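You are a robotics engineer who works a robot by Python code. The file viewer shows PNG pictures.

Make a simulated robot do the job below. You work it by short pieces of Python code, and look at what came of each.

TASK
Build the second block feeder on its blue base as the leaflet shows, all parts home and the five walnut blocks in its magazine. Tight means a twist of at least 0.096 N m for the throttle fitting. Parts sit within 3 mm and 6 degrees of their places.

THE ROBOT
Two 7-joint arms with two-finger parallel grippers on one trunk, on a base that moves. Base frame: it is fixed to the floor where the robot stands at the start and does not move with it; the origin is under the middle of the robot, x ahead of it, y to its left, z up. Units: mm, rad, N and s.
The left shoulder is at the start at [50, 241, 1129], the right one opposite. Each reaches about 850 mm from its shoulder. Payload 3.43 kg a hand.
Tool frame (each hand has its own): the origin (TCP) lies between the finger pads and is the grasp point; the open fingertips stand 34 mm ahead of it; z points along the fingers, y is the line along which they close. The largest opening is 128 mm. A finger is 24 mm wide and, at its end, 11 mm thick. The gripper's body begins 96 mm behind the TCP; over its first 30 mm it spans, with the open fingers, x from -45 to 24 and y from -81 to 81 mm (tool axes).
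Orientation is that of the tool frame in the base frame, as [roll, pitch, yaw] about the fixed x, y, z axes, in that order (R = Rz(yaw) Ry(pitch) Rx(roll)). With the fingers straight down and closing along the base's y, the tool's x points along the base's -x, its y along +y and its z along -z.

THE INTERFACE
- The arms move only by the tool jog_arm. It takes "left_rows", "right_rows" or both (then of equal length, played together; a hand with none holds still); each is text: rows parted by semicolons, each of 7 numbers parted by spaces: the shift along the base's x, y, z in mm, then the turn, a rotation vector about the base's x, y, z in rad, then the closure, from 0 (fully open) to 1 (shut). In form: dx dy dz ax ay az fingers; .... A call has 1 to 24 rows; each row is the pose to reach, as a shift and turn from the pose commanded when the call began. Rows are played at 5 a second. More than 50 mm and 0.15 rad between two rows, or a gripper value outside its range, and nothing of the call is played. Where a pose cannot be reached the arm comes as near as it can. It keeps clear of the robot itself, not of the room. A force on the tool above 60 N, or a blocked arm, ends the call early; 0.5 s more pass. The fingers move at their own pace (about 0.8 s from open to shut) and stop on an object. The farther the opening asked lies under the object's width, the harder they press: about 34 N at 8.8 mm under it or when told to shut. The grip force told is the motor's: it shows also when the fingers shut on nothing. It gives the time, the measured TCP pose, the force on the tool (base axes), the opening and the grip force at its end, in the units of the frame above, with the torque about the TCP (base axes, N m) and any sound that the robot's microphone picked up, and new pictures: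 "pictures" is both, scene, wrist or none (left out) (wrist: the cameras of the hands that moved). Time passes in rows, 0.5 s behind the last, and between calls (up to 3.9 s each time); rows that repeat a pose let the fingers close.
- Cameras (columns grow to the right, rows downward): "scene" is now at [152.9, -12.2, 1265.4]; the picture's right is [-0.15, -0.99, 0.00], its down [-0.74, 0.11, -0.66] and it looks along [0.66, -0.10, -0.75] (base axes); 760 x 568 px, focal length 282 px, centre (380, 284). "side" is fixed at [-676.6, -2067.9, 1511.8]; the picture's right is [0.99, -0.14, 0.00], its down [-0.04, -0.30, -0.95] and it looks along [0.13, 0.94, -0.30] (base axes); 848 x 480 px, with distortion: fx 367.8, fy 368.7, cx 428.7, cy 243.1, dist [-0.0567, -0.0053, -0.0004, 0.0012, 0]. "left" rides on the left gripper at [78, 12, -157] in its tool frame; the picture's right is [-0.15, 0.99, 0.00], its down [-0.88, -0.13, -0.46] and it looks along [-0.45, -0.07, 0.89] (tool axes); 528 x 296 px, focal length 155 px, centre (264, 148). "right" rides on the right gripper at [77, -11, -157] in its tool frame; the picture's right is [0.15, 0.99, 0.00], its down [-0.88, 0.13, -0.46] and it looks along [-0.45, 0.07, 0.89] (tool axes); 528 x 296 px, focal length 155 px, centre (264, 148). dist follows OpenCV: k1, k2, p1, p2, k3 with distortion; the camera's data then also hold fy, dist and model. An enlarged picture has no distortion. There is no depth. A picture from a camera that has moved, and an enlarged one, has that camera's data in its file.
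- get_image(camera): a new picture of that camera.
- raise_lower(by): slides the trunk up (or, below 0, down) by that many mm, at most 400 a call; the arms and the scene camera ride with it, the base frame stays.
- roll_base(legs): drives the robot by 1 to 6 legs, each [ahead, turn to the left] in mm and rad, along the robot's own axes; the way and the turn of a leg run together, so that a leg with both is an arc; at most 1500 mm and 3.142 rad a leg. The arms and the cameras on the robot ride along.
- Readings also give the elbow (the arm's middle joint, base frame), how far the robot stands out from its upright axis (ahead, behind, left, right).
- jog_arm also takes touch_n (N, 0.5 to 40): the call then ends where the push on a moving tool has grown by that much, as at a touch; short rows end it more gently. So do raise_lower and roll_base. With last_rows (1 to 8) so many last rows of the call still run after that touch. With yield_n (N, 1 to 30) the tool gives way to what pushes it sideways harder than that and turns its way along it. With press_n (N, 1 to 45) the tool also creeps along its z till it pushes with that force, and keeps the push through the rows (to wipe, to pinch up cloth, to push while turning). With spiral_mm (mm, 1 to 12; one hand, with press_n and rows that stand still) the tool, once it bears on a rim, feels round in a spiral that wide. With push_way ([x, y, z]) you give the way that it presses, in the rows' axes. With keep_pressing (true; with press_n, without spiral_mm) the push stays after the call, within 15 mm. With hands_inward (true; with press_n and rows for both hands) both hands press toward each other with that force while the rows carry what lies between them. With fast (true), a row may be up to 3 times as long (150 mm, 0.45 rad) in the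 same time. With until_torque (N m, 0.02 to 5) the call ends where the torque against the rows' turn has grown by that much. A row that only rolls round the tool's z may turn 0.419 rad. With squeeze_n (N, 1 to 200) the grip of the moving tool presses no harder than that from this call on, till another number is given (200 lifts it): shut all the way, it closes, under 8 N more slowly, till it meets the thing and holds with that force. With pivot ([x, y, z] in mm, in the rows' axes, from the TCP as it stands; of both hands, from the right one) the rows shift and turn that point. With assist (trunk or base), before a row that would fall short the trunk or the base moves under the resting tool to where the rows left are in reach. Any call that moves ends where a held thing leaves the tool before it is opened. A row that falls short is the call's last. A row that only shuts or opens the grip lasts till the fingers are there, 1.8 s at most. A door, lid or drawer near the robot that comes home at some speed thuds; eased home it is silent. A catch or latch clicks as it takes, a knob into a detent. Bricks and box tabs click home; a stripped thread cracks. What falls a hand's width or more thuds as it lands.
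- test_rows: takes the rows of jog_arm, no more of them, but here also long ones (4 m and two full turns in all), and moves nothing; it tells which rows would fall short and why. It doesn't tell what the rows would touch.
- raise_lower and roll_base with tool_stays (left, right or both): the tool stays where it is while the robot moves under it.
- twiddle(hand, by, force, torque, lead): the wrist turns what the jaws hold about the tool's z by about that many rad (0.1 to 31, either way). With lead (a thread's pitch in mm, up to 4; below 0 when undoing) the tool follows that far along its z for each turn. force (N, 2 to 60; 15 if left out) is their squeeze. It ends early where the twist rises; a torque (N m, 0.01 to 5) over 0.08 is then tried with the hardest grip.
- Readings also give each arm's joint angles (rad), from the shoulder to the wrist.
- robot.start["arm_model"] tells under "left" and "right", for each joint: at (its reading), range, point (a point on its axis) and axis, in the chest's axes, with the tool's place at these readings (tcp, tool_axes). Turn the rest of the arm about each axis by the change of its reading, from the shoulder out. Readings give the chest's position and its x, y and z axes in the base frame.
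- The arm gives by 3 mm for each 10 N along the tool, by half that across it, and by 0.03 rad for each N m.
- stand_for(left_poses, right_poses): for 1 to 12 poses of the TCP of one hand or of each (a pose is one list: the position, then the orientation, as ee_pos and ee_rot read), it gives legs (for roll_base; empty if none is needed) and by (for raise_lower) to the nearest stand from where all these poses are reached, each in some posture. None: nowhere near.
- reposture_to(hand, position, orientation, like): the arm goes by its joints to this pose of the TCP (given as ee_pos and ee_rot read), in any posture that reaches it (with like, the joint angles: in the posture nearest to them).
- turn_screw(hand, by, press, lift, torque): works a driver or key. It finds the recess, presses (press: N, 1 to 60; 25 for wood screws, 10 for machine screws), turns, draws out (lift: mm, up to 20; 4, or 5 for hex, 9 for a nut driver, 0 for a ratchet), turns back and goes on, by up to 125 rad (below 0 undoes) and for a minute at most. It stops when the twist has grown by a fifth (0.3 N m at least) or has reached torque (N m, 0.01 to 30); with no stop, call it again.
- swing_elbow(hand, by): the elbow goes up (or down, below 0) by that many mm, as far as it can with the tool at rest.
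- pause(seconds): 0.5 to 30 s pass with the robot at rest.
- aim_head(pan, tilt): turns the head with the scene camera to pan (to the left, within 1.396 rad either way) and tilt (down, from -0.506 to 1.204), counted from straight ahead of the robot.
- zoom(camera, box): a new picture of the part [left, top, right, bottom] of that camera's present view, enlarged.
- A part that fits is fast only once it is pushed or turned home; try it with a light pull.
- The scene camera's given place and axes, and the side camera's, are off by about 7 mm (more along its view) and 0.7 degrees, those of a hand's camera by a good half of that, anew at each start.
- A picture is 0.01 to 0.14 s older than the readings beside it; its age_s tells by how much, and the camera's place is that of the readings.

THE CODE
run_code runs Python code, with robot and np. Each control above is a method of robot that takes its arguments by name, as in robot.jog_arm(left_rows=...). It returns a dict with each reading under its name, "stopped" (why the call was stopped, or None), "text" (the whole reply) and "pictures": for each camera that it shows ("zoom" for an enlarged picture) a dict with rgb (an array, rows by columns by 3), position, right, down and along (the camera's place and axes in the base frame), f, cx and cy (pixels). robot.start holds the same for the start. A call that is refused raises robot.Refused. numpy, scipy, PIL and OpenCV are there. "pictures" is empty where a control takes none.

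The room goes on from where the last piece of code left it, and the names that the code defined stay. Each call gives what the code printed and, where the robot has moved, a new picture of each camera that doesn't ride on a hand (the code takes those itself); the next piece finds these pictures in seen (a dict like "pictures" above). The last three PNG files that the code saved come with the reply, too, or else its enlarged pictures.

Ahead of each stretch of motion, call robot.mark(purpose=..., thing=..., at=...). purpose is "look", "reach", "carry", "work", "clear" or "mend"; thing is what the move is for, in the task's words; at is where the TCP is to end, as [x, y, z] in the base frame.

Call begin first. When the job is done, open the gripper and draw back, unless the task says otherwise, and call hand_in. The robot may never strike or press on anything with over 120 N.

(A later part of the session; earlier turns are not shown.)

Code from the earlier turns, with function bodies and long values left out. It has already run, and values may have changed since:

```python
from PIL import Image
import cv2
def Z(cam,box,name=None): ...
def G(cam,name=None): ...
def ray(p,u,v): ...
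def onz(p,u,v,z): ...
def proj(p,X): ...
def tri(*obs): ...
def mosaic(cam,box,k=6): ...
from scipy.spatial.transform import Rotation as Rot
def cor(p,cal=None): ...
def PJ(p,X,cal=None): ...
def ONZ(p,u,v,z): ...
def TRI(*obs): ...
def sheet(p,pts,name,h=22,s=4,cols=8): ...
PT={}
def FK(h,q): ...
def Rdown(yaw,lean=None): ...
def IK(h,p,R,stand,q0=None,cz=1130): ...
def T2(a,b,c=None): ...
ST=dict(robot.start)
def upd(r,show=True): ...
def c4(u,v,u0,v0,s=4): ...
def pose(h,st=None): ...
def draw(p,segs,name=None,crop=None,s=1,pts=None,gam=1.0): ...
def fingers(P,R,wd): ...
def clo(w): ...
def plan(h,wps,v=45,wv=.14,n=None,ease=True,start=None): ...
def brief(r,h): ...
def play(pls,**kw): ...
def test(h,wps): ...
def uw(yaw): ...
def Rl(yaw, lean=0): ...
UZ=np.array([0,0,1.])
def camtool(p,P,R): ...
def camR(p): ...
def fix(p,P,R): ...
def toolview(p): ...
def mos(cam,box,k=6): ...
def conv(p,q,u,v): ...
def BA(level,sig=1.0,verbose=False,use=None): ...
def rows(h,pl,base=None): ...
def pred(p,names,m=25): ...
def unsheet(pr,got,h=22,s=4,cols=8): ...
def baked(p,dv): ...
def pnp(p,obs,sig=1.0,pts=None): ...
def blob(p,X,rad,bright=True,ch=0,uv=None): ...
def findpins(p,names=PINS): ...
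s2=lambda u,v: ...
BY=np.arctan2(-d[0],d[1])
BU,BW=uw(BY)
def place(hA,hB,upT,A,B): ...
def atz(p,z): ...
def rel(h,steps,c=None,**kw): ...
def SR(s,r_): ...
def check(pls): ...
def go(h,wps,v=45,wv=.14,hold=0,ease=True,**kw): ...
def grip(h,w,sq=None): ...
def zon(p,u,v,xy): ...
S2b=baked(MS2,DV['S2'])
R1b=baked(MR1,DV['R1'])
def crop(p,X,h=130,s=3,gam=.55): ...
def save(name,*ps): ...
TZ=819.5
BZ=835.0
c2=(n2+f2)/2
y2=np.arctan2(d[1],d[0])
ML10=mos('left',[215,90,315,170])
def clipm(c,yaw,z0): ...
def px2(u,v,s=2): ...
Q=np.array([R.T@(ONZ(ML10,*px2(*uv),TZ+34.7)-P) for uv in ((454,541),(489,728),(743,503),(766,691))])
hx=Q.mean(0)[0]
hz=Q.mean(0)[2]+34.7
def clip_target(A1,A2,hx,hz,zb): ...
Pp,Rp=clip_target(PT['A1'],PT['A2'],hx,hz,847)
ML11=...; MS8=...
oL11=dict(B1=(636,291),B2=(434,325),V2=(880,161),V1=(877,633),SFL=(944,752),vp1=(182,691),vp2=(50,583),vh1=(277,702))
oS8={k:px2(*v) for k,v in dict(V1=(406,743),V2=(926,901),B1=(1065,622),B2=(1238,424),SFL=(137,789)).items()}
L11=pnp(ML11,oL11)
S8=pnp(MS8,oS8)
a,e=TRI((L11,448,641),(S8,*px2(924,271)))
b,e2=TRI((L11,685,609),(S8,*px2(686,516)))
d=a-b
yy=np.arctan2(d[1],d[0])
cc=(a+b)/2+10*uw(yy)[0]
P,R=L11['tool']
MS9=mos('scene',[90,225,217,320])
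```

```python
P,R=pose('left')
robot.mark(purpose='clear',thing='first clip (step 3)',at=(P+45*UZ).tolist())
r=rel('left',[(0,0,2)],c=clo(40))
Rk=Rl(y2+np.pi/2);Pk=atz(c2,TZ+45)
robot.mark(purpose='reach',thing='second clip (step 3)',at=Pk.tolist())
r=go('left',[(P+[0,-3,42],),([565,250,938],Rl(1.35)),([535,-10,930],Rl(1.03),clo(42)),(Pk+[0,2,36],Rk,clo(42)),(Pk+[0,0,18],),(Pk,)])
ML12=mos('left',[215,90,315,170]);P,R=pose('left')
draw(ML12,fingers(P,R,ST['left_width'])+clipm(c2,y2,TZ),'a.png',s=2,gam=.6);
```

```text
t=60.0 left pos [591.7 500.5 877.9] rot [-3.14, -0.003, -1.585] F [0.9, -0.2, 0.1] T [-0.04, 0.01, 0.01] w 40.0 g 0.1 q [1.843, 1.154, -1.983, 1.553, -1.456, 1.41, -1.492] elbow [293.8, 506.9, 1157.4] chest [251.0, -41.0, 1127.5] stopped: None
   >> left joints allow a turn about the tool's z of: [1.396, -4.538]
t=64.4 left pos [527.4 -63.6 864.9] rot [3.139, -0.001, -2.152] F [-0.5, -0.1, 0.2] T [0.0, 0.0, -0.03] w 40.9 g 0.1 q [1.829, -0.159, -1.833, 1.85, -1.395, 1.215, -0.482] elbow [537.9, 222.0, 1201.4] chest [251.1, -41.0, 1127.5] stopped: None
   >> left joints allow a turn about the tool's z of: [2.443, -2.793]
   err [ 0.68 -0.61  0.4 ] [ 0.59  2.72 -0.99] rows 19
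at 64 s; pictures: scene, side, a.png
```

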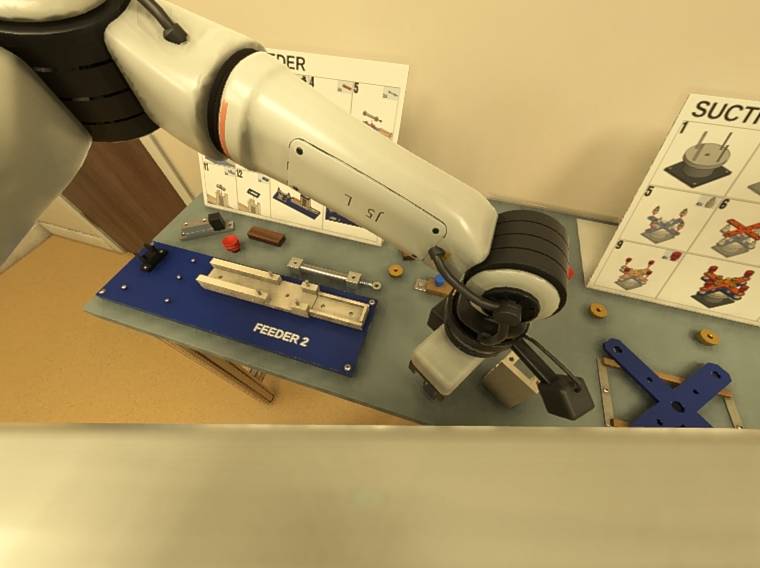

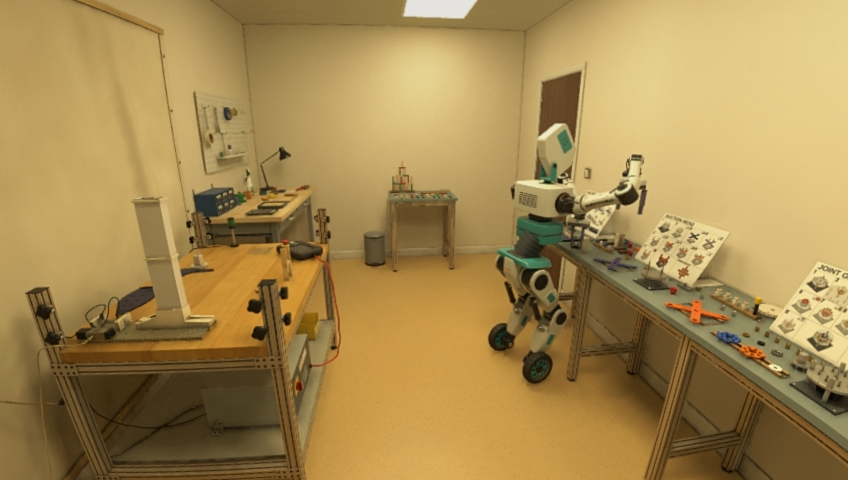

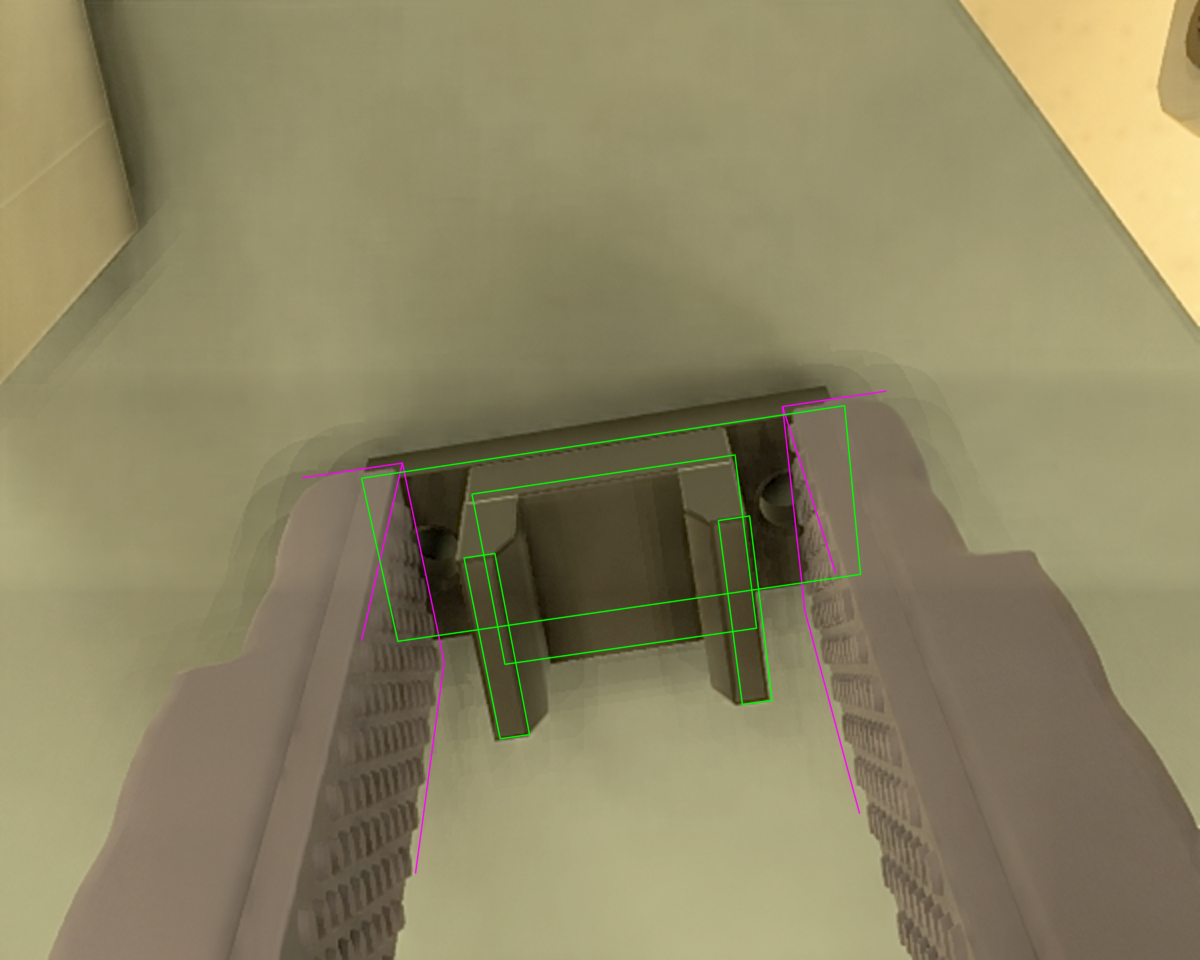

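```python
P,R=ML12['tool']
Q=np.array([R.T@(ONZ(ML12,*px2(*uv),TZ+34.7)-P) for uv in ((458,559),(495,742),(747,517),(769,701))]);print(Q,Q.mean(0))
hx=Q.mean(0)[0];hz=Q.mean(0)[2]+34.7
r=grip('left',16)
Pp,Rp=clip_target(PT['B1'],PT['B2'],hx,hz,848);print(Pp)
if 25<ST['left_width']<29:
    P,R=pose('left')
    robot.mark(purpose='carry',thing='second clip (step 3)',at=(Pp-13*UZ).tolist())
    r=go('left',[(P+[0,4,45],R),([550,120,940],Rl(1.3)),([585,385,937],Rp),(Pp+[0,-2,20],Rp),(Pp,Rp)])
    ML13=mos('left',[170,30,380,190]);MS10=mos('scene',[100,225,227,320])
    Image.fromarray((255*(ML13['rgb']/255.)**.65).astype(np.uint8)).save('a.png');Image.fromarray(cv2.resize((255*(MS10['rgb']/255.)**.65).astype(np.uint8),None,fx=2,fy=2,interpolation=cv2.INTER_CUBIC)).save('b.png')
```

```text
[[  9.65 -13.53  10.67]
 [-10.67 -13.5   10.65]
 [  9.62  14.46  10.75]
 [-10.37  14.42  10.73]] [-0.44  0.46 10.7 ]
t=65.1 left pos [527.5 -63.5 864.8] rot [3.139, -0.001, -2.152] F [0.4, 0.0, 1.1] T [0.02, 0.02, -0.01] w 27.0 g 33.9 q [1.829, -0.157, -1.833, 1.85, -1.395, 1.215, -0.482] elbow [537.9, 222.0, 1201.4] chest [251.1, -41.0, 1127.5] stopped: None
   >> left joints allow a turn about the tool's z of: [2.443, -2.793]
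[592.59 425.42 893.4 ]
t=69.1 left pos [591.4 427.2 893.3] rot [-3.139, -0.001, -1.592] F [0.3, 0.3, 0.0] T [0.0, -0.02, 0.0] w 27.0 g 34.0 q [1.904, 1.11, -1.997, 1.756, -1.447, 1.419, -1.26] elbow [302.4, 504.0, 1173.5] chest [251.1, -41.0, 1127.7] stopped: None
   >> left joints allow a turn about the tool's z of: [1.745, -4.189]
   err [-1.19  1.78 -0.1 ] [-1.05 -2.57 -3.62] rows 16
at 69 s; pictures: scene, side, a.png, b.png
```

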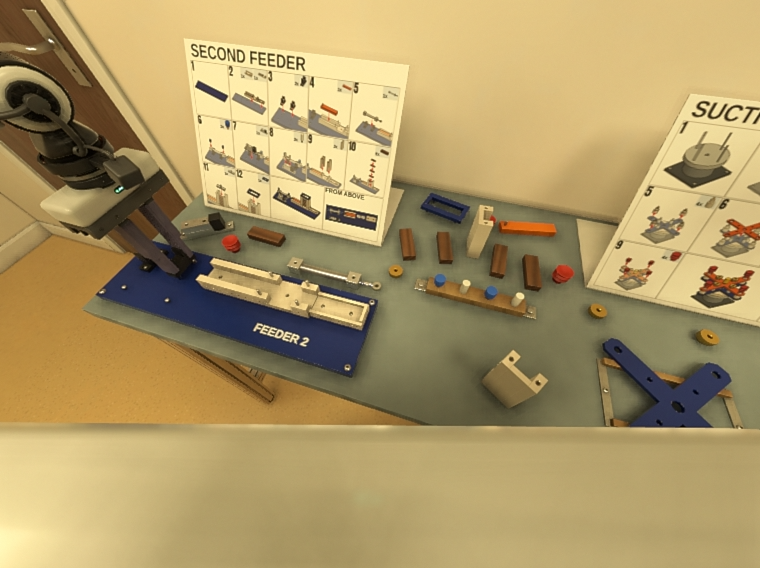

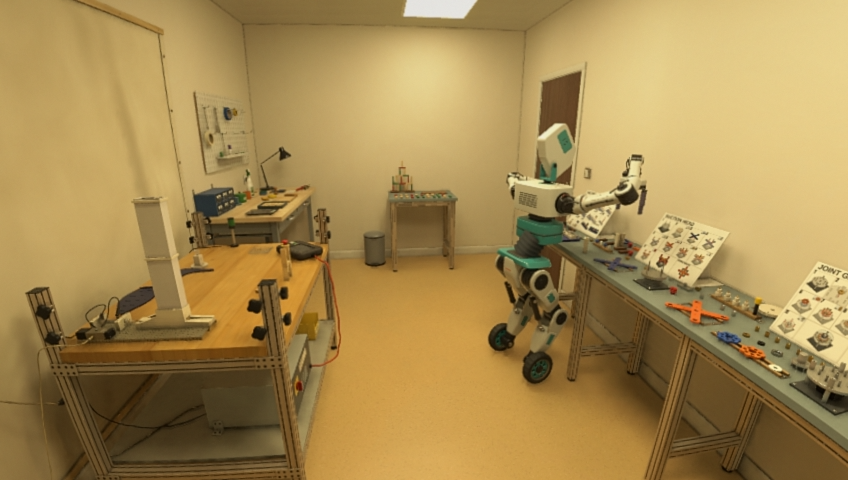

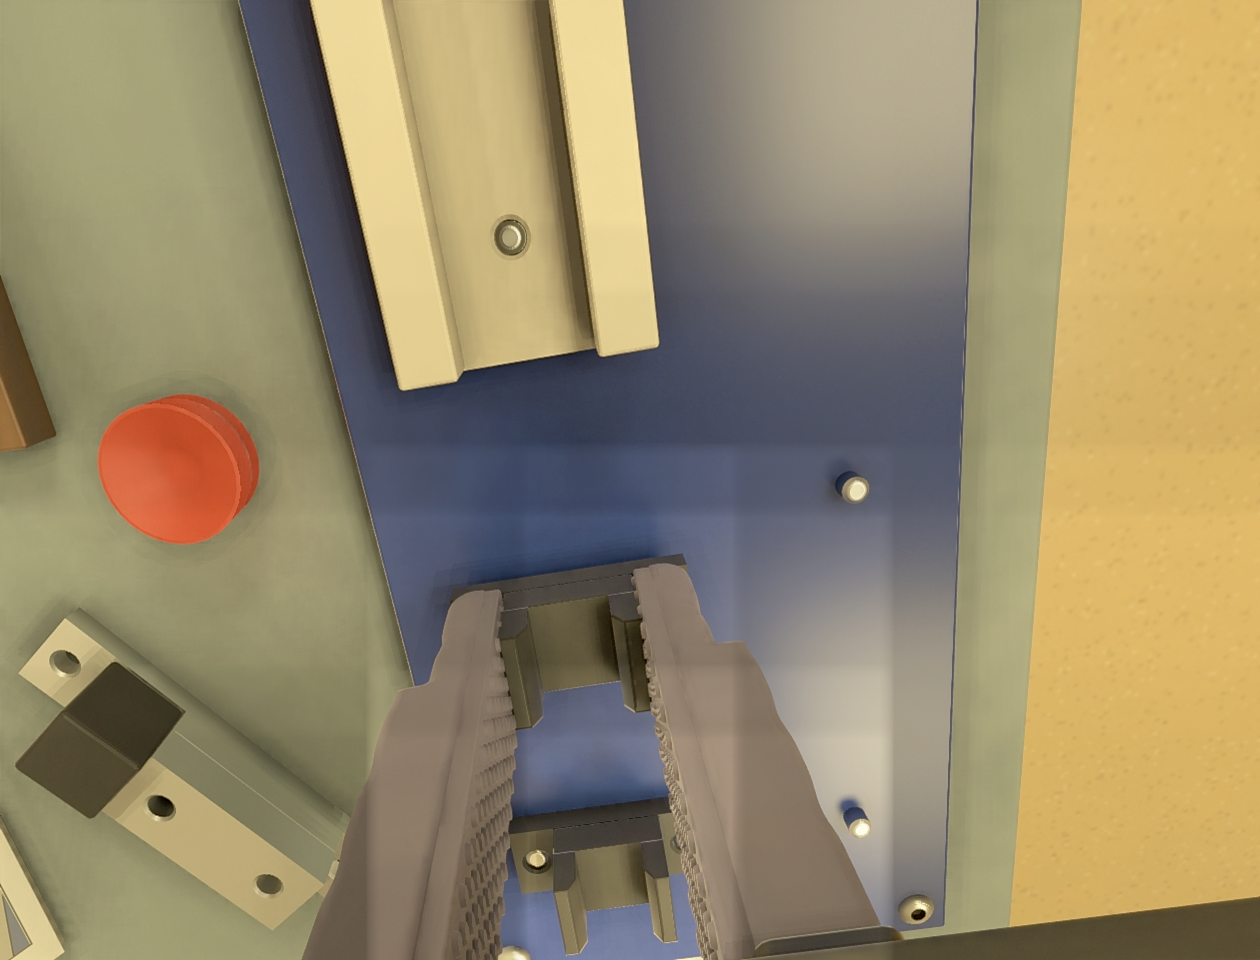

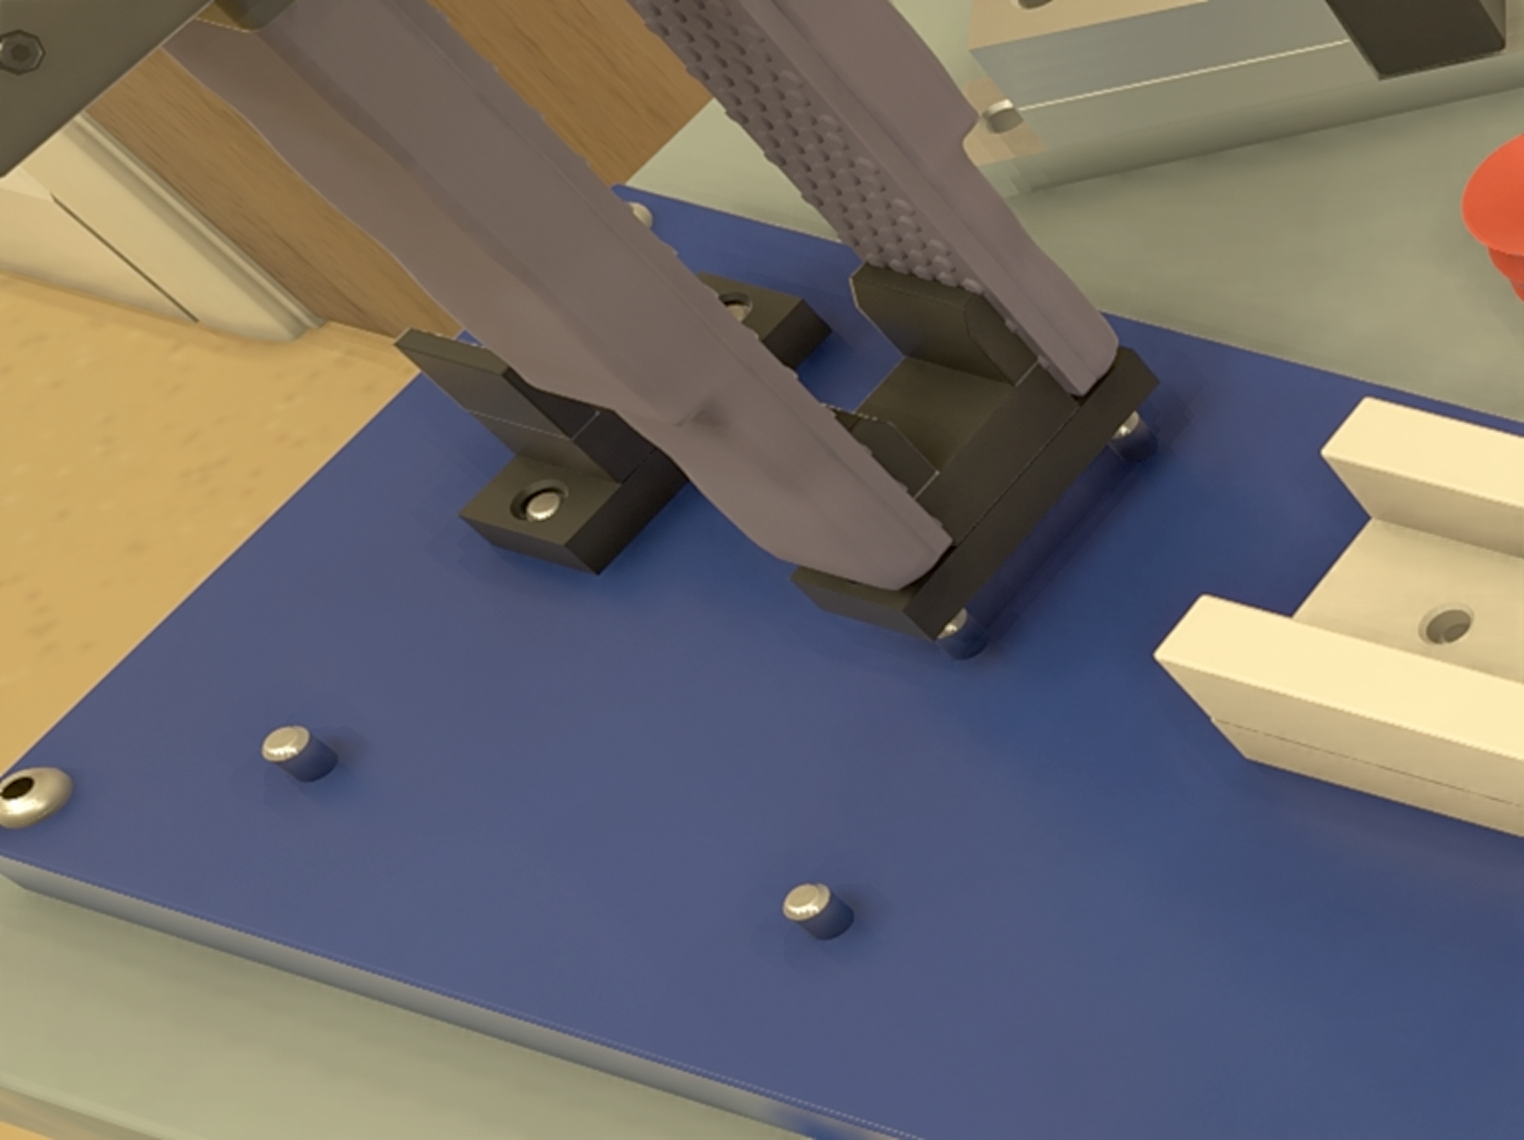

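```python
oL13=dict(C1=(511,237),V2=(855,489),V1=(861,828),SFL=(919,913),A2=(536,859),vp1=(268,886),vp2=(160,807))
oS10={k:px2(*v) for k,v in dict(V1=(286,743),V2=(806,902),SFL=(17,789),A1=(544,505)).items()}
L13=pnp(ML13,oL13);S10=pnp(MS10,oS10)
a,e=TRI((L13,452,587),(S10,*px2(1160,381)));b,e2=TRI((L13,684,554),(S10,*px2(935,640)));print(a,b,e,e2,np.linalg.norm(a-b))
d=a-b;yy=np.arctan2(d[1],d[0]);cc=(a+b)/2+10*uw(yy)[0];o1=cc-(PT['B1']+PT['B2'])/2;print(o1,yy-BY)
P,R=L13['tool'];o2=P+R@np.array([hx,0,hz])-(PT['B1']+PT['B2'])/2;print(P,o2,Rot.from_matrix(R@Rp.T).as_rotvec())
o=(o1+o2)/2
if np.abs(o1-o2)[:2].max()<1:
    dz=o[2]+6.6
    r=rel('left',[(-o[0],-o[1],-z) for z in (1.5,5,8,dz-1.5,dz+1,dz+3.5)],touch_n=10)
    MS11=mos('scene',[125,225,252,320]);Image.fromarray(cv2.resize((255*(MS11['rgb']/255.)**.65).astype(np.uint8),None,fx=1.5,fy=1.5,interpolation=cv2.INTER_CUBIC)).save('b.png')
```

```text
pnp left dv [-0.16  0.38 -0.18] [0.1  0.36 0.12] res {'C1': [-1.1, 0.1], 'V2': [0.8, 0.4], 'V1': [-0.3, -0.1], 'SFL': [-0.3, 1.2], 'A2': [1.8, -2.3], 'vp1': [0.2, -0.4], 'vp2': [-0.6, 0.5]}
pnp scene dv [ 0.21 -0.13  0.14] [-0.45  0.24  0.27] res {'V1': [-0.8, -0.1], 'V2': [0.1, -0.7], 'SFL': [-0.4, -0.4], 'A1': [1.5, 1.6]}
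[617.9  416.56 849.2 ] [565.85 417.84 848.94] [0.2, 0.2] [0.3, 0.3] 52.07166668007823
[-0.48  1.34  7.45] -0.007214570374137051
[592.08 427.16 893.5 ] [-0.43  1.61  6.48] [-0. -0. -0.]
t=70.9 left pos [592.8 425.2 885.7] rot [-3.139, 0.004, -1.592] F [-0.5, 0.6, -0.2] T [0.05, 0.02, 0.01] w 27.0 g 34.5 q [1.883, 1.103, -1.997, 1.761, -1.464, 1.403, -1.246] elbow [305.4, 508.6, 1168.4] chest [251.1, -40.9, 1127.6] stopped: stopped in row 6 (left hand): the force on the tool changed by as much as was asked; the commanded pose now lies on the row's line, as far along as the tool got
   >> left joints allow a turn about the tool's z of: [1.745, -4.189] | stopped in row 6 (left hand): the force on the tool changed by as much as was asked; the commanded pose now lies on the row's line, as far along as the tool got
at 71 s; pictures: scene, side, b.png
```

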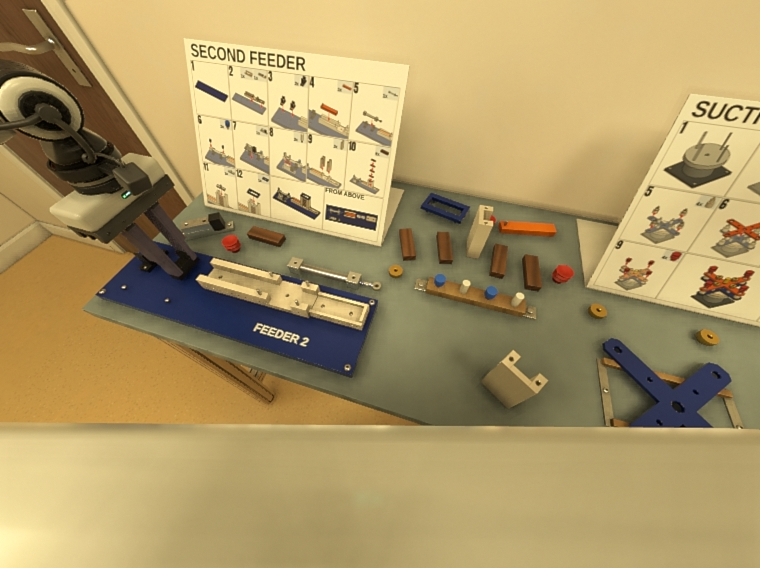

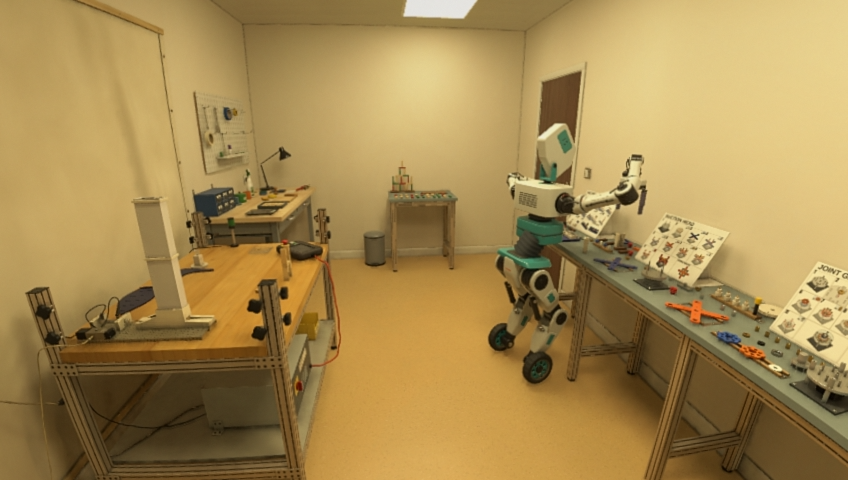

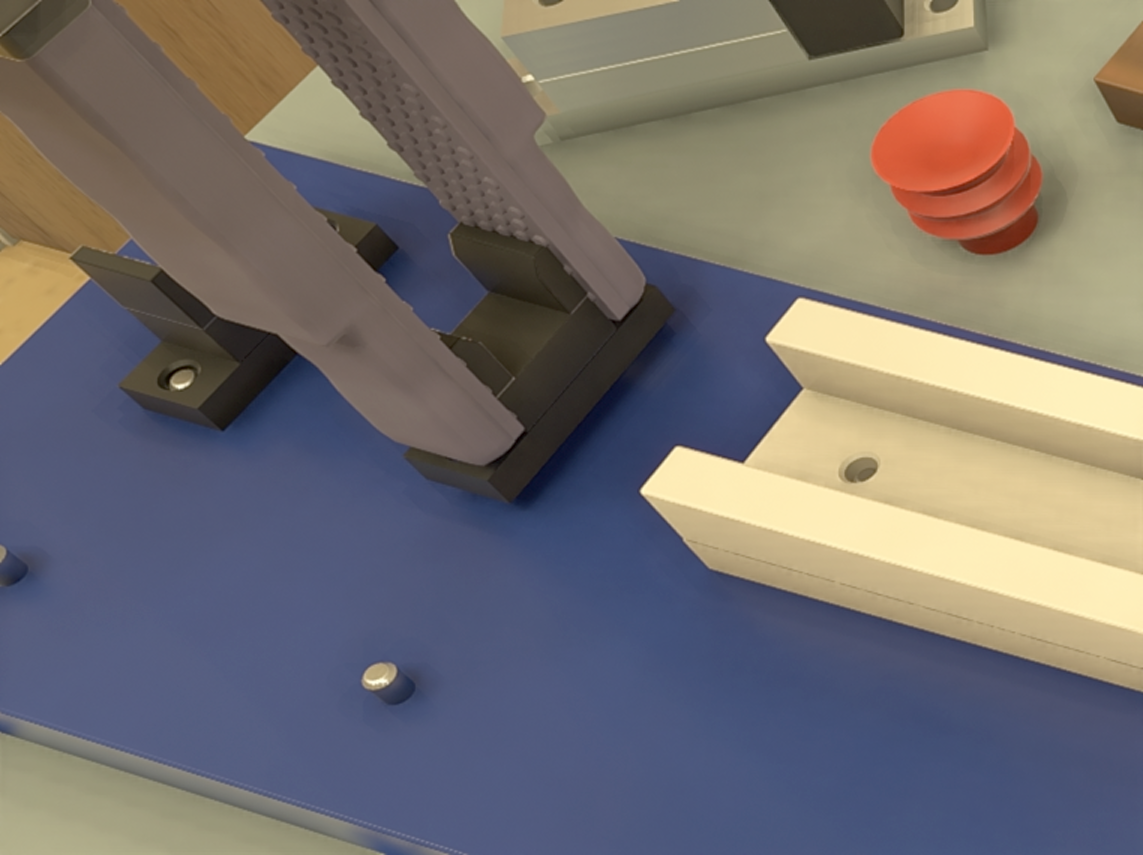

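```python
ML14=mos('left',[170,30,380,190]);Image.fromarray((255*(ML14['rgb']/255.)**.65).astype(np.uint8)).save('a.png')
def track(p0,p1,obs,h=14,rng=45):
    o={}
    for n,(u,v) in obs.items():
        u1,v1=(np.array([u,v])+PJ(p1,PT[n])-PJ(p0,PT[n])) if n in PT else conv(p0,p1,u,v)
        T=cv2.getRectSubPix(p0['rgb'],(2*h+1,2*h+1),(float(u),float(v)));I=cv2.getRectSubPix(p1['rgb'],(2*(h+rng)+1,)*2,(float(u1),float(v1)))
        m=cv2.matchTemplate(I,T,cv2.TM_CCOEFF_NORMED);_,mx,_,(x,y)=cv2.minMaxLoc(m)
        if mx<.75 or not(0<x<2*rng and 0<y<2*rng): continue
        dx=.5*(m[y,x-1]-m[y,x+1])/(m[y,x-1]-2*m[y,x]+m[y,x+1]);dy=.5*(m[y-1,x]-m[y+1,x])/(m[y-1,x]-2*m[y,x]+m[y+1,x])
        o[n]=(float(u1+x+dx-rng),float(v1+y+dy-rng))
    return o
oL14=track(ML13,ML14,oL13,h=20,rng=20);L14=pnp(ML14,oL14)
oS11=track(MS10,MS11,{k:oS10[k] for k in ('V2','A1')},rng=10);S11=pnp(MS11,oS11)
cl=track(ML13,ML14,dict(a=(452,587),b=(684,554)),h=10,rng=10);print(cl)
a,e=TRI((L14,*cl['a']),(S11,*px2(676,311,1.5)));b,e2=TRI((L14,*cl['b']),(S11,*px2(511,502,1.5)));print(a,b,e,e2,np.linalg.norm(a-b))
d=a-b;yy=np.arctan2(d[1],d[0]);cc=(a+b)/2+10*uw(yy)[0];o1=cc-(PT['B1']+PT['B2'])/2;print(o1,yy-BY)
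P,R=L14['tool'];o2=P+R@np.array([hx,0,hz])-(PT['B1']+PT['B2'])/2;print(P,o2,Rot.from_matrix(R@Rp.T).as_rotvec()*1000)
print('seated clip corners',ONZ(S11,*px2(222,430,1.5),BZ)-PT['A1'],ONZ(S11,*px2(399,246,1.5),BZ)-PT['A2'])
```

```text
pnp left dv [-0.02  0.07  0.01] [ 0.54  0.67 -0.62] res {'C1': [-1.4, 0.2], 'V2': [0.7, 0.6], 'V1': [-0.1, 0.5], 'A2': [1.4, -2.2], 'vp1': [0.2, -0.4], 'vp2': [-0.5, 0.4]}
pnp scene dv [-0.11 -0.11  0.45] [-0.39  0.75 -0.13] res {'V2': [-0.6, -1.0], 'A1': [0.7, 1.1]}
{'a': (452.1234436035156, 587.0758056640625), 'b': (684.0007934570312, 553.7715454101562)}
[618.97 415.24 839.85] [566.78 416.   840.52] [0.2, 0.2] [0.4, 0.4] 52.20133781953572
[ 0.42 -0.24 -1.43] 0.0026785347129083745
[592.98 425.11 885.35] [ 0.48 -0.18 -1.66] [ 2.73 -2.05 -2.67]
seated clip corners [-5.58 -8.96 -6.67] [ 6.4 -9.3 -6.6]
at 71 s; pictures: a.png
```

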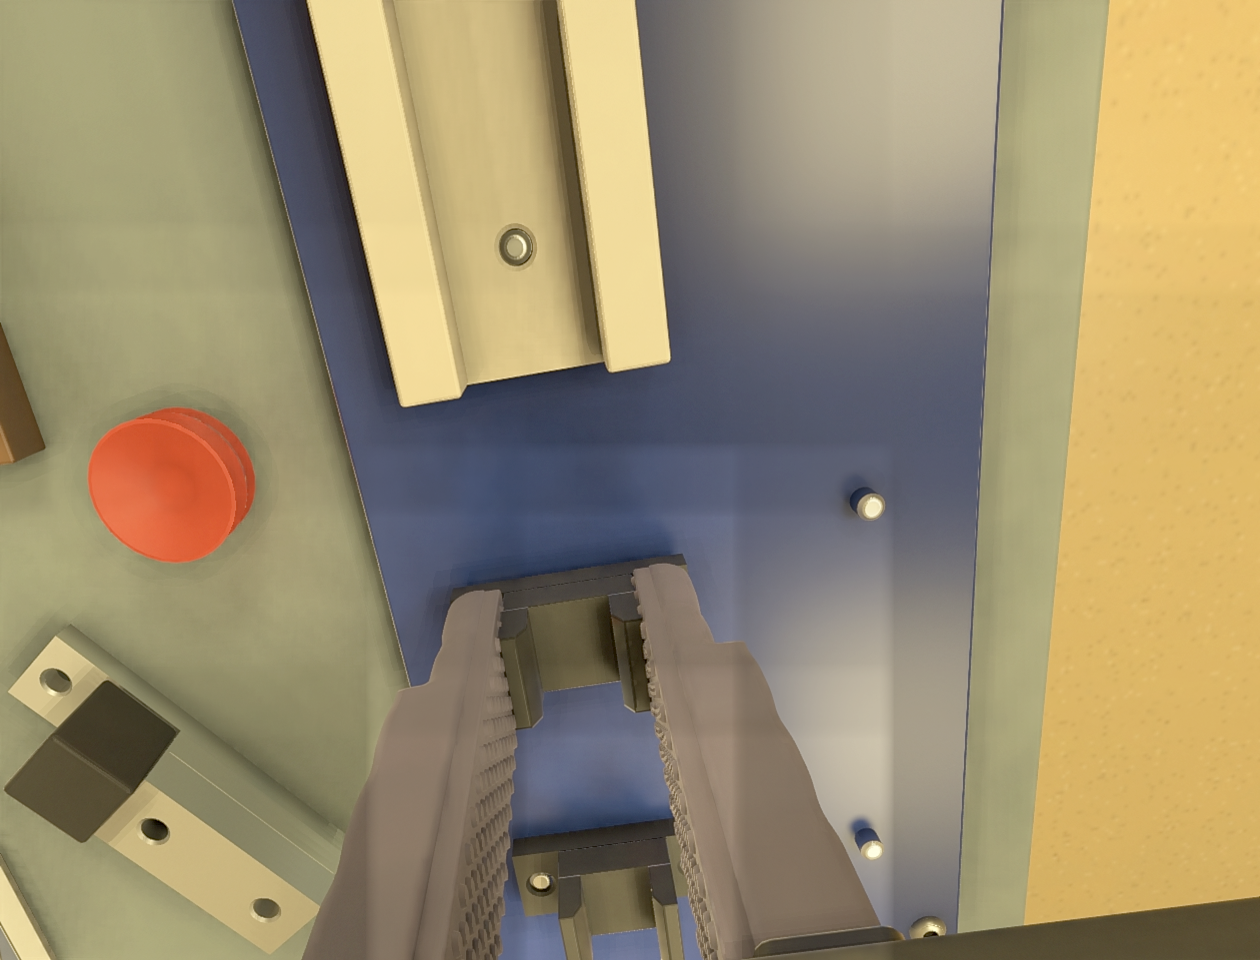

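```python
robot.mark(purpose='work',thing='second clip (step 3)',at=(pose('left')[0]-5.5*UZ).tolist())
r=rel('left',[(-.45,.2,-z) for z in (1.5,4,6.5,8.5,10.5)],touch_n=22)
MS11=mos('scene',[125,225,252,320]);Image.fromarray(cv2.resize((255*(MS11['rgb']/255.)**.65).astype(np.uint8),None,fx=1.5,fy=1.5,interpolation=cv2.INTER_CUBIC)).save('b.png')
```

```text
t=72.2 left pos [593.2 424.4 880.4] rot [-3.14, 0.004, -1.592] F [-1.0, 4.8, 11.9] T [-0.02, 0.21, -0.01] w 27.0 g 33.8 q [1.869, 1.101, -1.997, 1.756, -1.47, 1.391, -1.248] elbow [306.0, 504.6, 1168.9] chest [249.7, -39.1, 1128.5] stopped: None
   >> left joints allow a turn about the tool's z of: [1.745, -4.189] | heard: snap
at 72 s; pictures: scene, side, b.png
```

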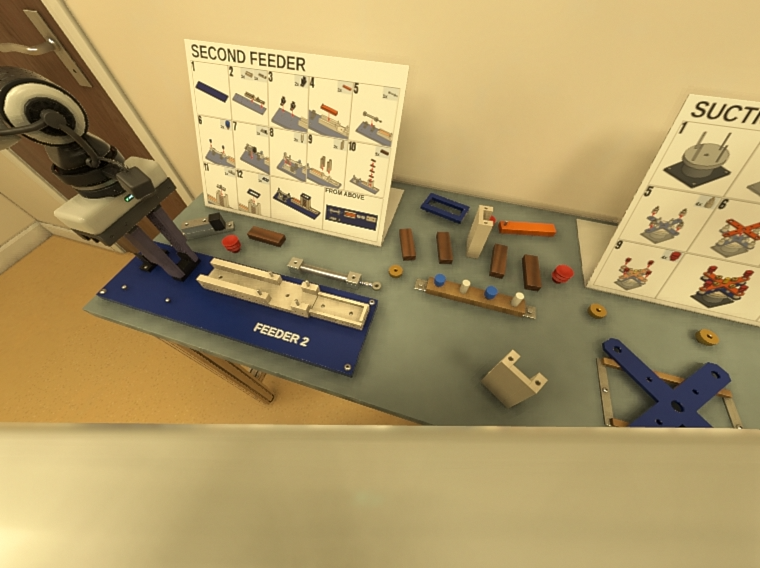

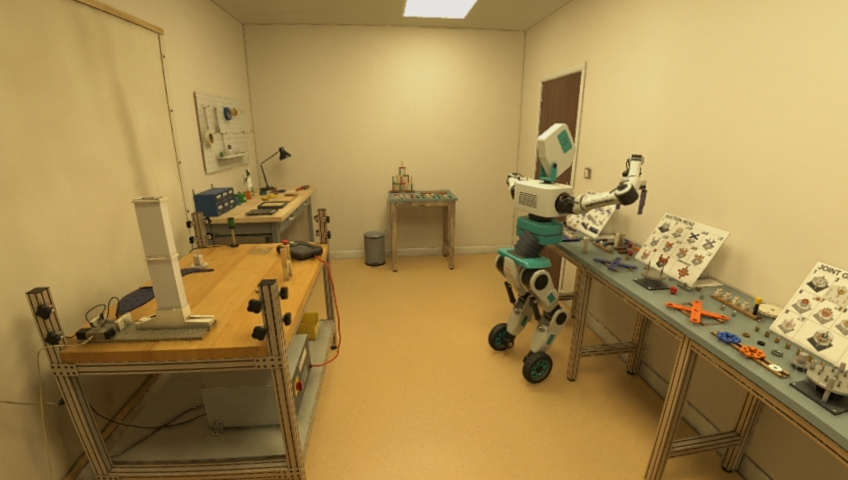

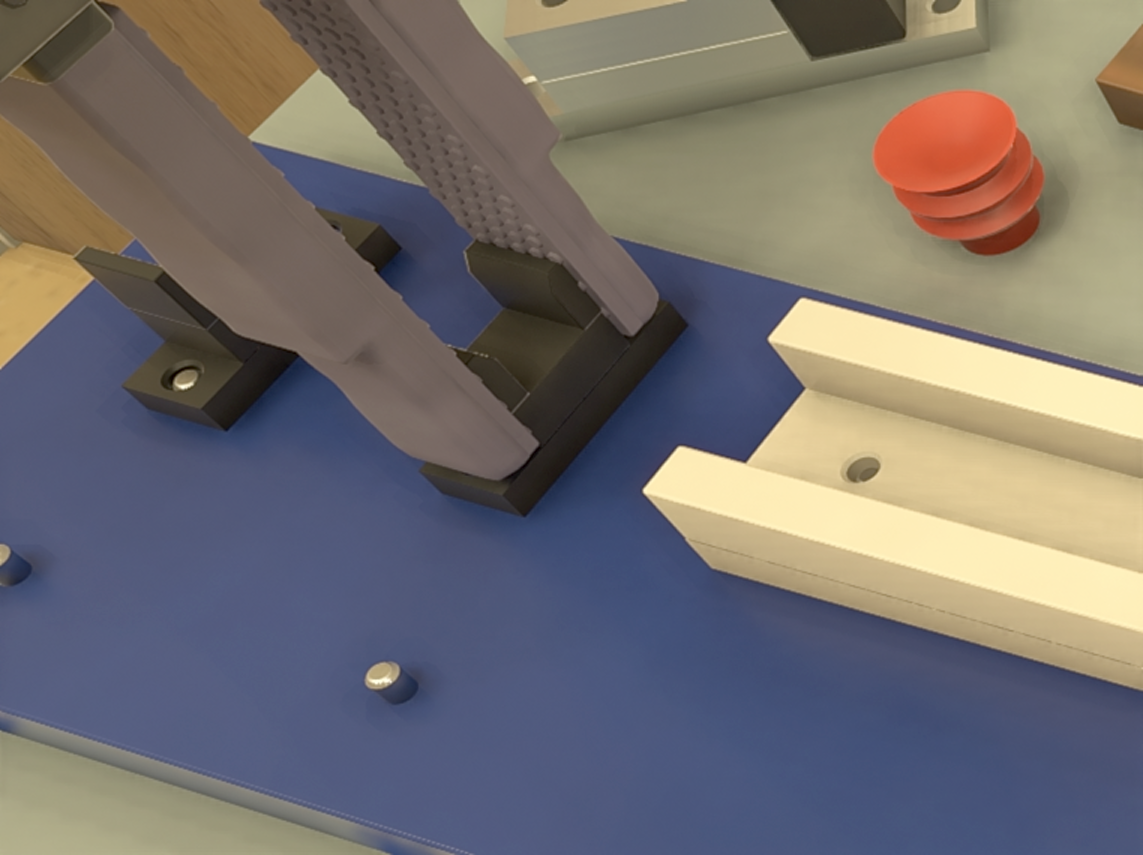

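```python
Xp=[892,-185,830]
K=[crop(S2b,Xp,200,2,.8),crop(R1b,Xp,133,3,.8)];save('a.png',*K)
Kc=[crop(S2b,[660,170,830],330,1.2,.8),crop(R1b,[660,170,830],200,2,.8)];save('b.png',*Kc)
S11=pnp(MS11,track(MS10,MS11,{k:oS10[k] for k in ('V2','A1')},rng=10))
for n,(s,q) in dict(fo=((802,299),(401,407)),fi=((768,339),(460,398)),ni=((680,447),(608,372)),no=((643,490),(671,362))).items():
    X,e=TRI((S11,*px2(*s,1.5)),(L14,*q));print(n,X,e,(X-PT['C1'])@BU,(X-PT['C1'])@BW)
```

```text
pnp scene dv [-0.11 -0.14  0.45] [-0.35  0.72 -0.12] res {'V2': [-0.6, -1.1], 'A1': [0.6, 1.1]}
fo [616.59 371.92 861.07] [0.1, 0.1] 22.678067604343376 24.669347696151952
fi [605.57 372.17 861.22] [0.0, 0.0] 22.737995412036632 13.653331545529495
ni [577.93 372.45 861.08] [0.1, 0.1] 22.538383708392153 -13.989557866643572
no [566.7  372.46 861.73] [0.2, 0.2] 22.356003268578746 -25.21820493501181
at 72 s; pictures: a.png, b.png
```

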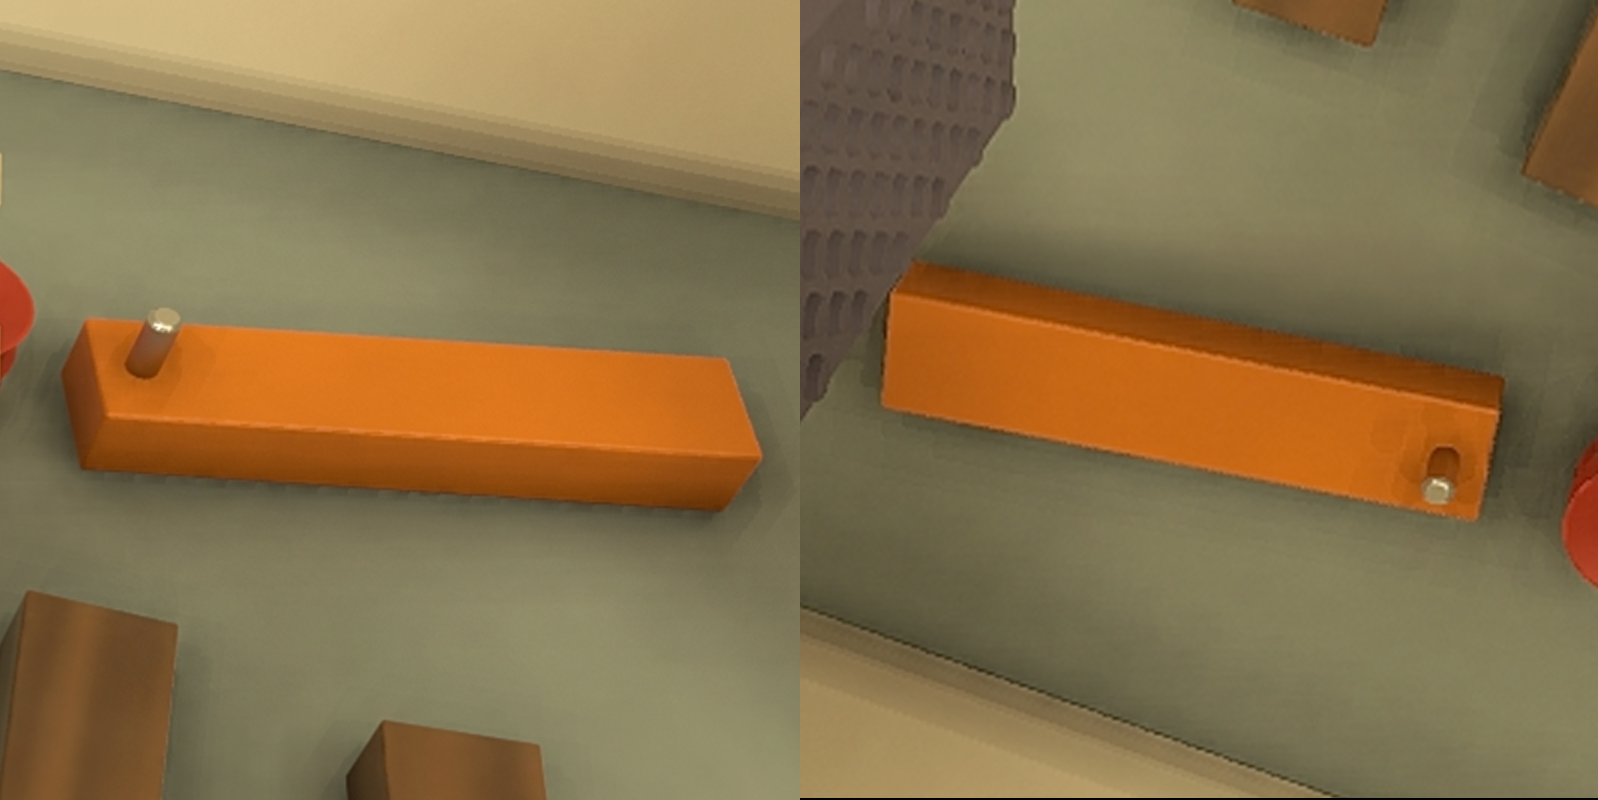

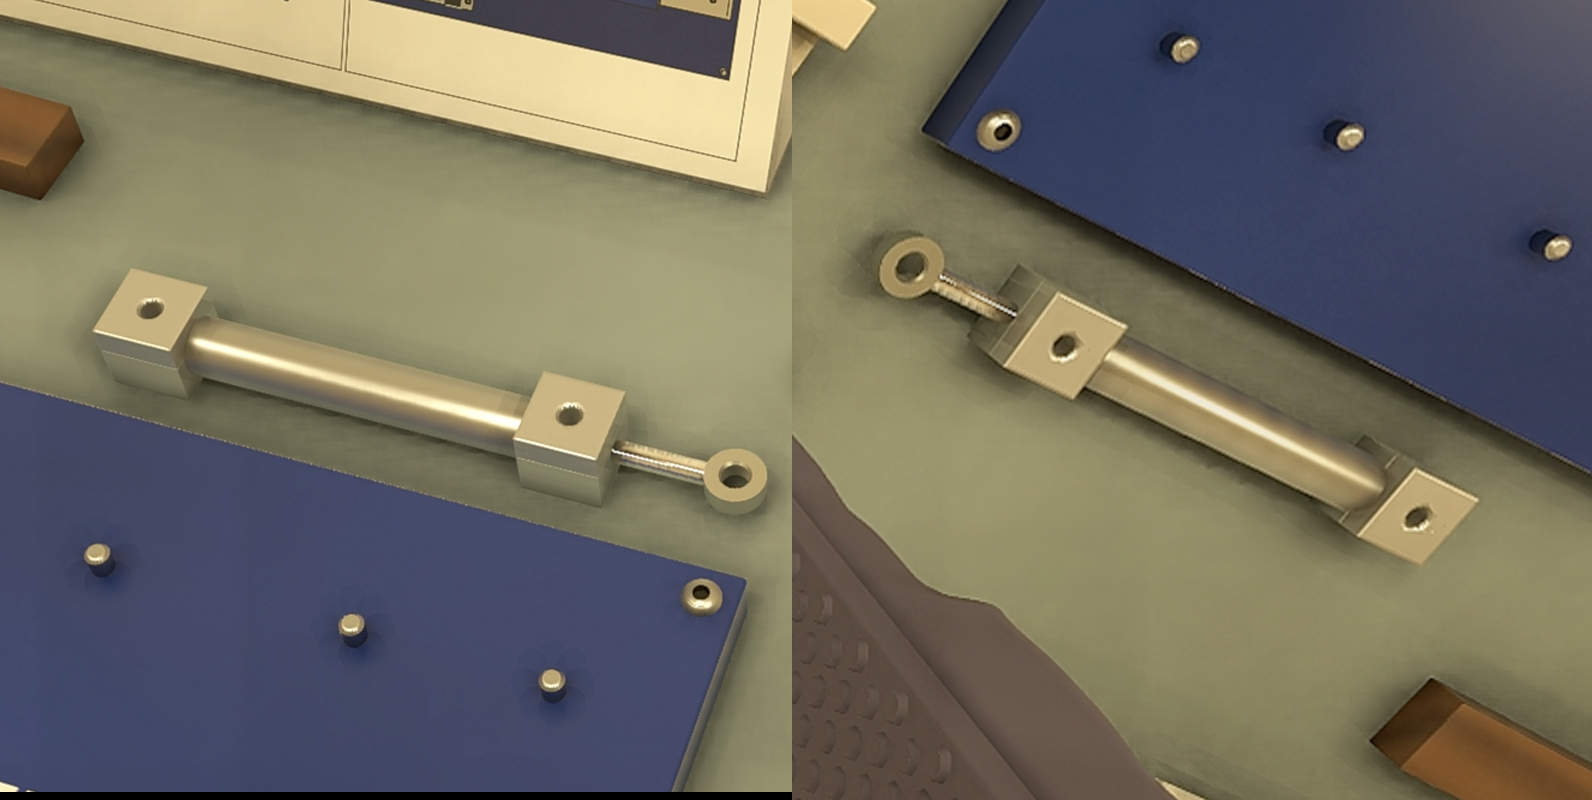

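```python
PU={}
for n,(s,q) in dict(fl=((87,320),(1478,520)),fr=((727,358),(881,406)),nr=((762,457),(891,293)),nl=((106,417),(1500,411)),nlb=((82,468),(1505,379)),nrb=((722,511),(915,262)),pin=((163,320),(1438,490))).items():
    X,e=TRI((K[0],*s),(K[1],q[0]-800,q[1]));PU[n]=X;print(n,X,e)
pc=np.mean([PU[k] for k in('fl','fr','nr','nl')],0);d=PU['fl']+PU['nl']-PU['fr']-PU['nr'];py=np.arctan2(-d[0],d[1]);u,w=uw(py);print(pc,py)
for n in PU: print(n,(PU[n]-pc)@u,(PU[n]-pc)@w,PU[n][2]-TZ)
d=PT['cy1']-PT['cy2'];cyy=np.arctan2(-d[0],d[1]);u,w=uw(cyy);cyc=(PT['cy1']+PT['cy2'])/2;print(cyc,cyy,np.linalg.norm(d),(PT['eye']-cyc)@u,(PT['eye']-cyc)@w)
for s,q in (((131,269),(1421,564)),((208,287),(1361,529)),((172,351),(1415,465)),((93,331),(1479,498)),((546,372),(1075,399)),((625,390),(1004,364)),((598,463),(1060,292)),((513,440),(1128,327)),((600,506),(1020,264))):
    X,e=TRI((Kc[0],*s),(Kc[1],q[0]-792,q[1]));print(X,e,(X-cyc)@u,(X-cyc)@w,X[2]-TZ)
print('wall',ONZ(K[0],400,143,TZ),ONZ(K[1],250,695,TZ))
print('cup',TRI((S2b,1650+795,240),(R1b,343,882)), 'cup2',ONZ(R1b,147,618,TZ+30))
```

```text
fl [ 893.19 -129.37  833.85] [0.2, 0.2]
fr [ 914.81 -239.08  833.51] [0.2, 0.2]
nr [ 891.06 -243.57  833.3 ] [0.1, 0.1]
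nl [ 869.43 -133.78  833.55] [0.1, 0.1]
nlb [ 870.01 -134.1   820.61] [0.1, 0.1]
nrb [ 891.09 -243.24  820.09] [0.1, 0.1]
pin [ 883.53 -139.2   844.59] [0.2, 0.2]
[ 892.12 -186.45  833.55] 0.19455007633493626
fl 55.80009528645251 12.079519519268649 14.352034046509175
fr -56.019950686917575 12.087947607287465 14.009941057212586
nr -55.839772025866104 -12.0879476072874 13.804974555235049
nl 56.059627426331204 -12.07951951926859 14.047320664328367
nlb 55.637099098931614 -11.575320206337414 1.1119933765902488
nrb -55.5224187115581 -11.989051355938624 0.5865613450985165
pin 48.01712651438444 0.7057262982704653 25.0918321876361
[660.54 179.62 841.88] -0.01590847907437059 116.17490020153515 -101.60363534861214 -0.06361386112935029
[671.99 248.22 841.73] [0.2, 0.2] 68.77189264954738 10.353663413336323 22.2283158838394
[670.02 224.34 844.16] [0.5, 0.5] 44.861362556780485 8.772895248302468 24.66331668377427
[649.68 225.68 842.23] [0.2, 0.2] 45.8754059106827 -11.586770497659524 22.734953004782938
[650.42 248.54 841.56] [0.2, 0.2] 68.74188511324508 -11.214061848258815 22.06297711690104
[669.97 131.52 842.8 ] [0.3, 0.3] -47.95246604450871 10.193699065092076 23.303143181932228
[669.84 109.95 842.39] [0.4, 0.4] -69.51481865654655 10.407690133889389 22.892744740703847
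[647.9  110.36 841.81] [0.6, 0.6] -69.45859300336316 -11.539784067873557 22.31323195782977
[648.86 132.89 840.92] [0.3, 0.3] -46.91222198120605 -10.938411360057964 21.421752485946513
[648.29 110.95 820.32] [0.2, 0.2] -68.86283819188418 -11.158819055355996 0.817390217261277
wall [ 977.3  -189.49  819.5 ] [ 976.33 -192.48  819.5 ]
cup (array([ 865.23, -105.58,  857.48]), [2.6, 2.6]) cup2 [ 772.08 -242.87  849.5 ]
at 72 s; pictures: none, as the robot has not moved
```

```python
u,w=uw(py)
Kq=crop(R1b,[870,-110,835],70,5,.8);save('a.png',Kq)
cupc=ONZ(R1b,343,882,TZ+30);print('cup',cupc,(cupc-pc)@u,(cupc-pc)@w,'r',np.linalg.norm(ONZ(R1b,316,880,TZ+30)-ONZ(R1b,369,884,TZ+30))/2)
pgo=atz(PT['C1']-36.8*BU,0)
qR=[1.6,.6,-1.6,1.8,-1.5,1.5,-1.5]
for hd in (.27,.4,.5,.6,.7):
    st=(250.3,-40,hd)
    print(hd,'place',*IK('right',atz(pgo,885),Rl(BY),st,qR),'pick',*IK('right',atz(pc,860),Rl(py),st,qR))
    print('    left k2',*IK('left',[688,-117,880],Rl(1.55),st,ST['left_joint angles']))
print(robot.stand_for(right_poses=[[*pgo[:2],885,np.pi,0,np.pi+BY],[*pc[:2],860,np.pi,0,np.pi+py]])['text'])
```

```text
cup [ 872.16 -102.12  849.5 ] 86.59792794630283 -3.2809192875431057 r 14.57999676697015
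0.27 place [ 1.54 -0.38 -1.57  1.   -1.61  1.46 -1.47] 53.09951476254315 pick [ 1.55  0.69 -1.65  1.14 -1.55  1.48 -2.62] 0.0013172040927455786
    left k2 [ 1.53 -0.38 -1.57  1.02 -1.61  1.55 -0.46] 4.590769553438204
0.4 place [ 1.55 -0.38 -1.57  0.87 -1.59  1.53 -1.47] 17.610368175821105 pick [ 1.55  0.94 -1.66  1.32 -1.56  1.47 -2.55] 0.0005983204037224584
    left k2 [ 1.52 -0.38 -1.57  1.13 -1.62  1.49 -0.48] 39.72040438376094
0.5 place [ 1.58 -0.32 -1.63  0.87 -1.52  1.53 -1.44] 0.004033720565009704 pick [ 1.56  1.12 -1.66  1.44 -1.56  1.47 -2.52] 0.0003729401486125077
    left k2 [ 1.52 -0.38 -1.57  1.21 -1.63  1.44 -0.5 ] 66.32454277269076
0.6 place [ 1.59 -0.16 -1.63  1.05 -1.53  1.53 -1.32] 0.00269587194107986 pick [ 1.56  1.3  -1.66  1.54 -1.57  1.47 -2.5 ] 0.0005015909776540961
    left k2 [ 1.5  -0.38 -1.57  1.28 -1.65  1.39 -0.52] 92.43584206974441
0.7 place [ 1.59  0.   -1.63  1.2  -1.53  1.52 -1.23] 0.0018629458177734162 pick [ 1.55  1.48 -1.66  1.62 -1.58  1.47 -2.49] 0.0007479882917403351
    left k2 [ 1.48 -0.38 -1.57  1.35 -1.67  1.35 -0.55] 117.94982156507365
legs: [[0.0, -1.571], [-75.0, 0.0], [0.0, 2.094]]
by: 0.0
at 72 s; pictures: scene, side, a.png
```

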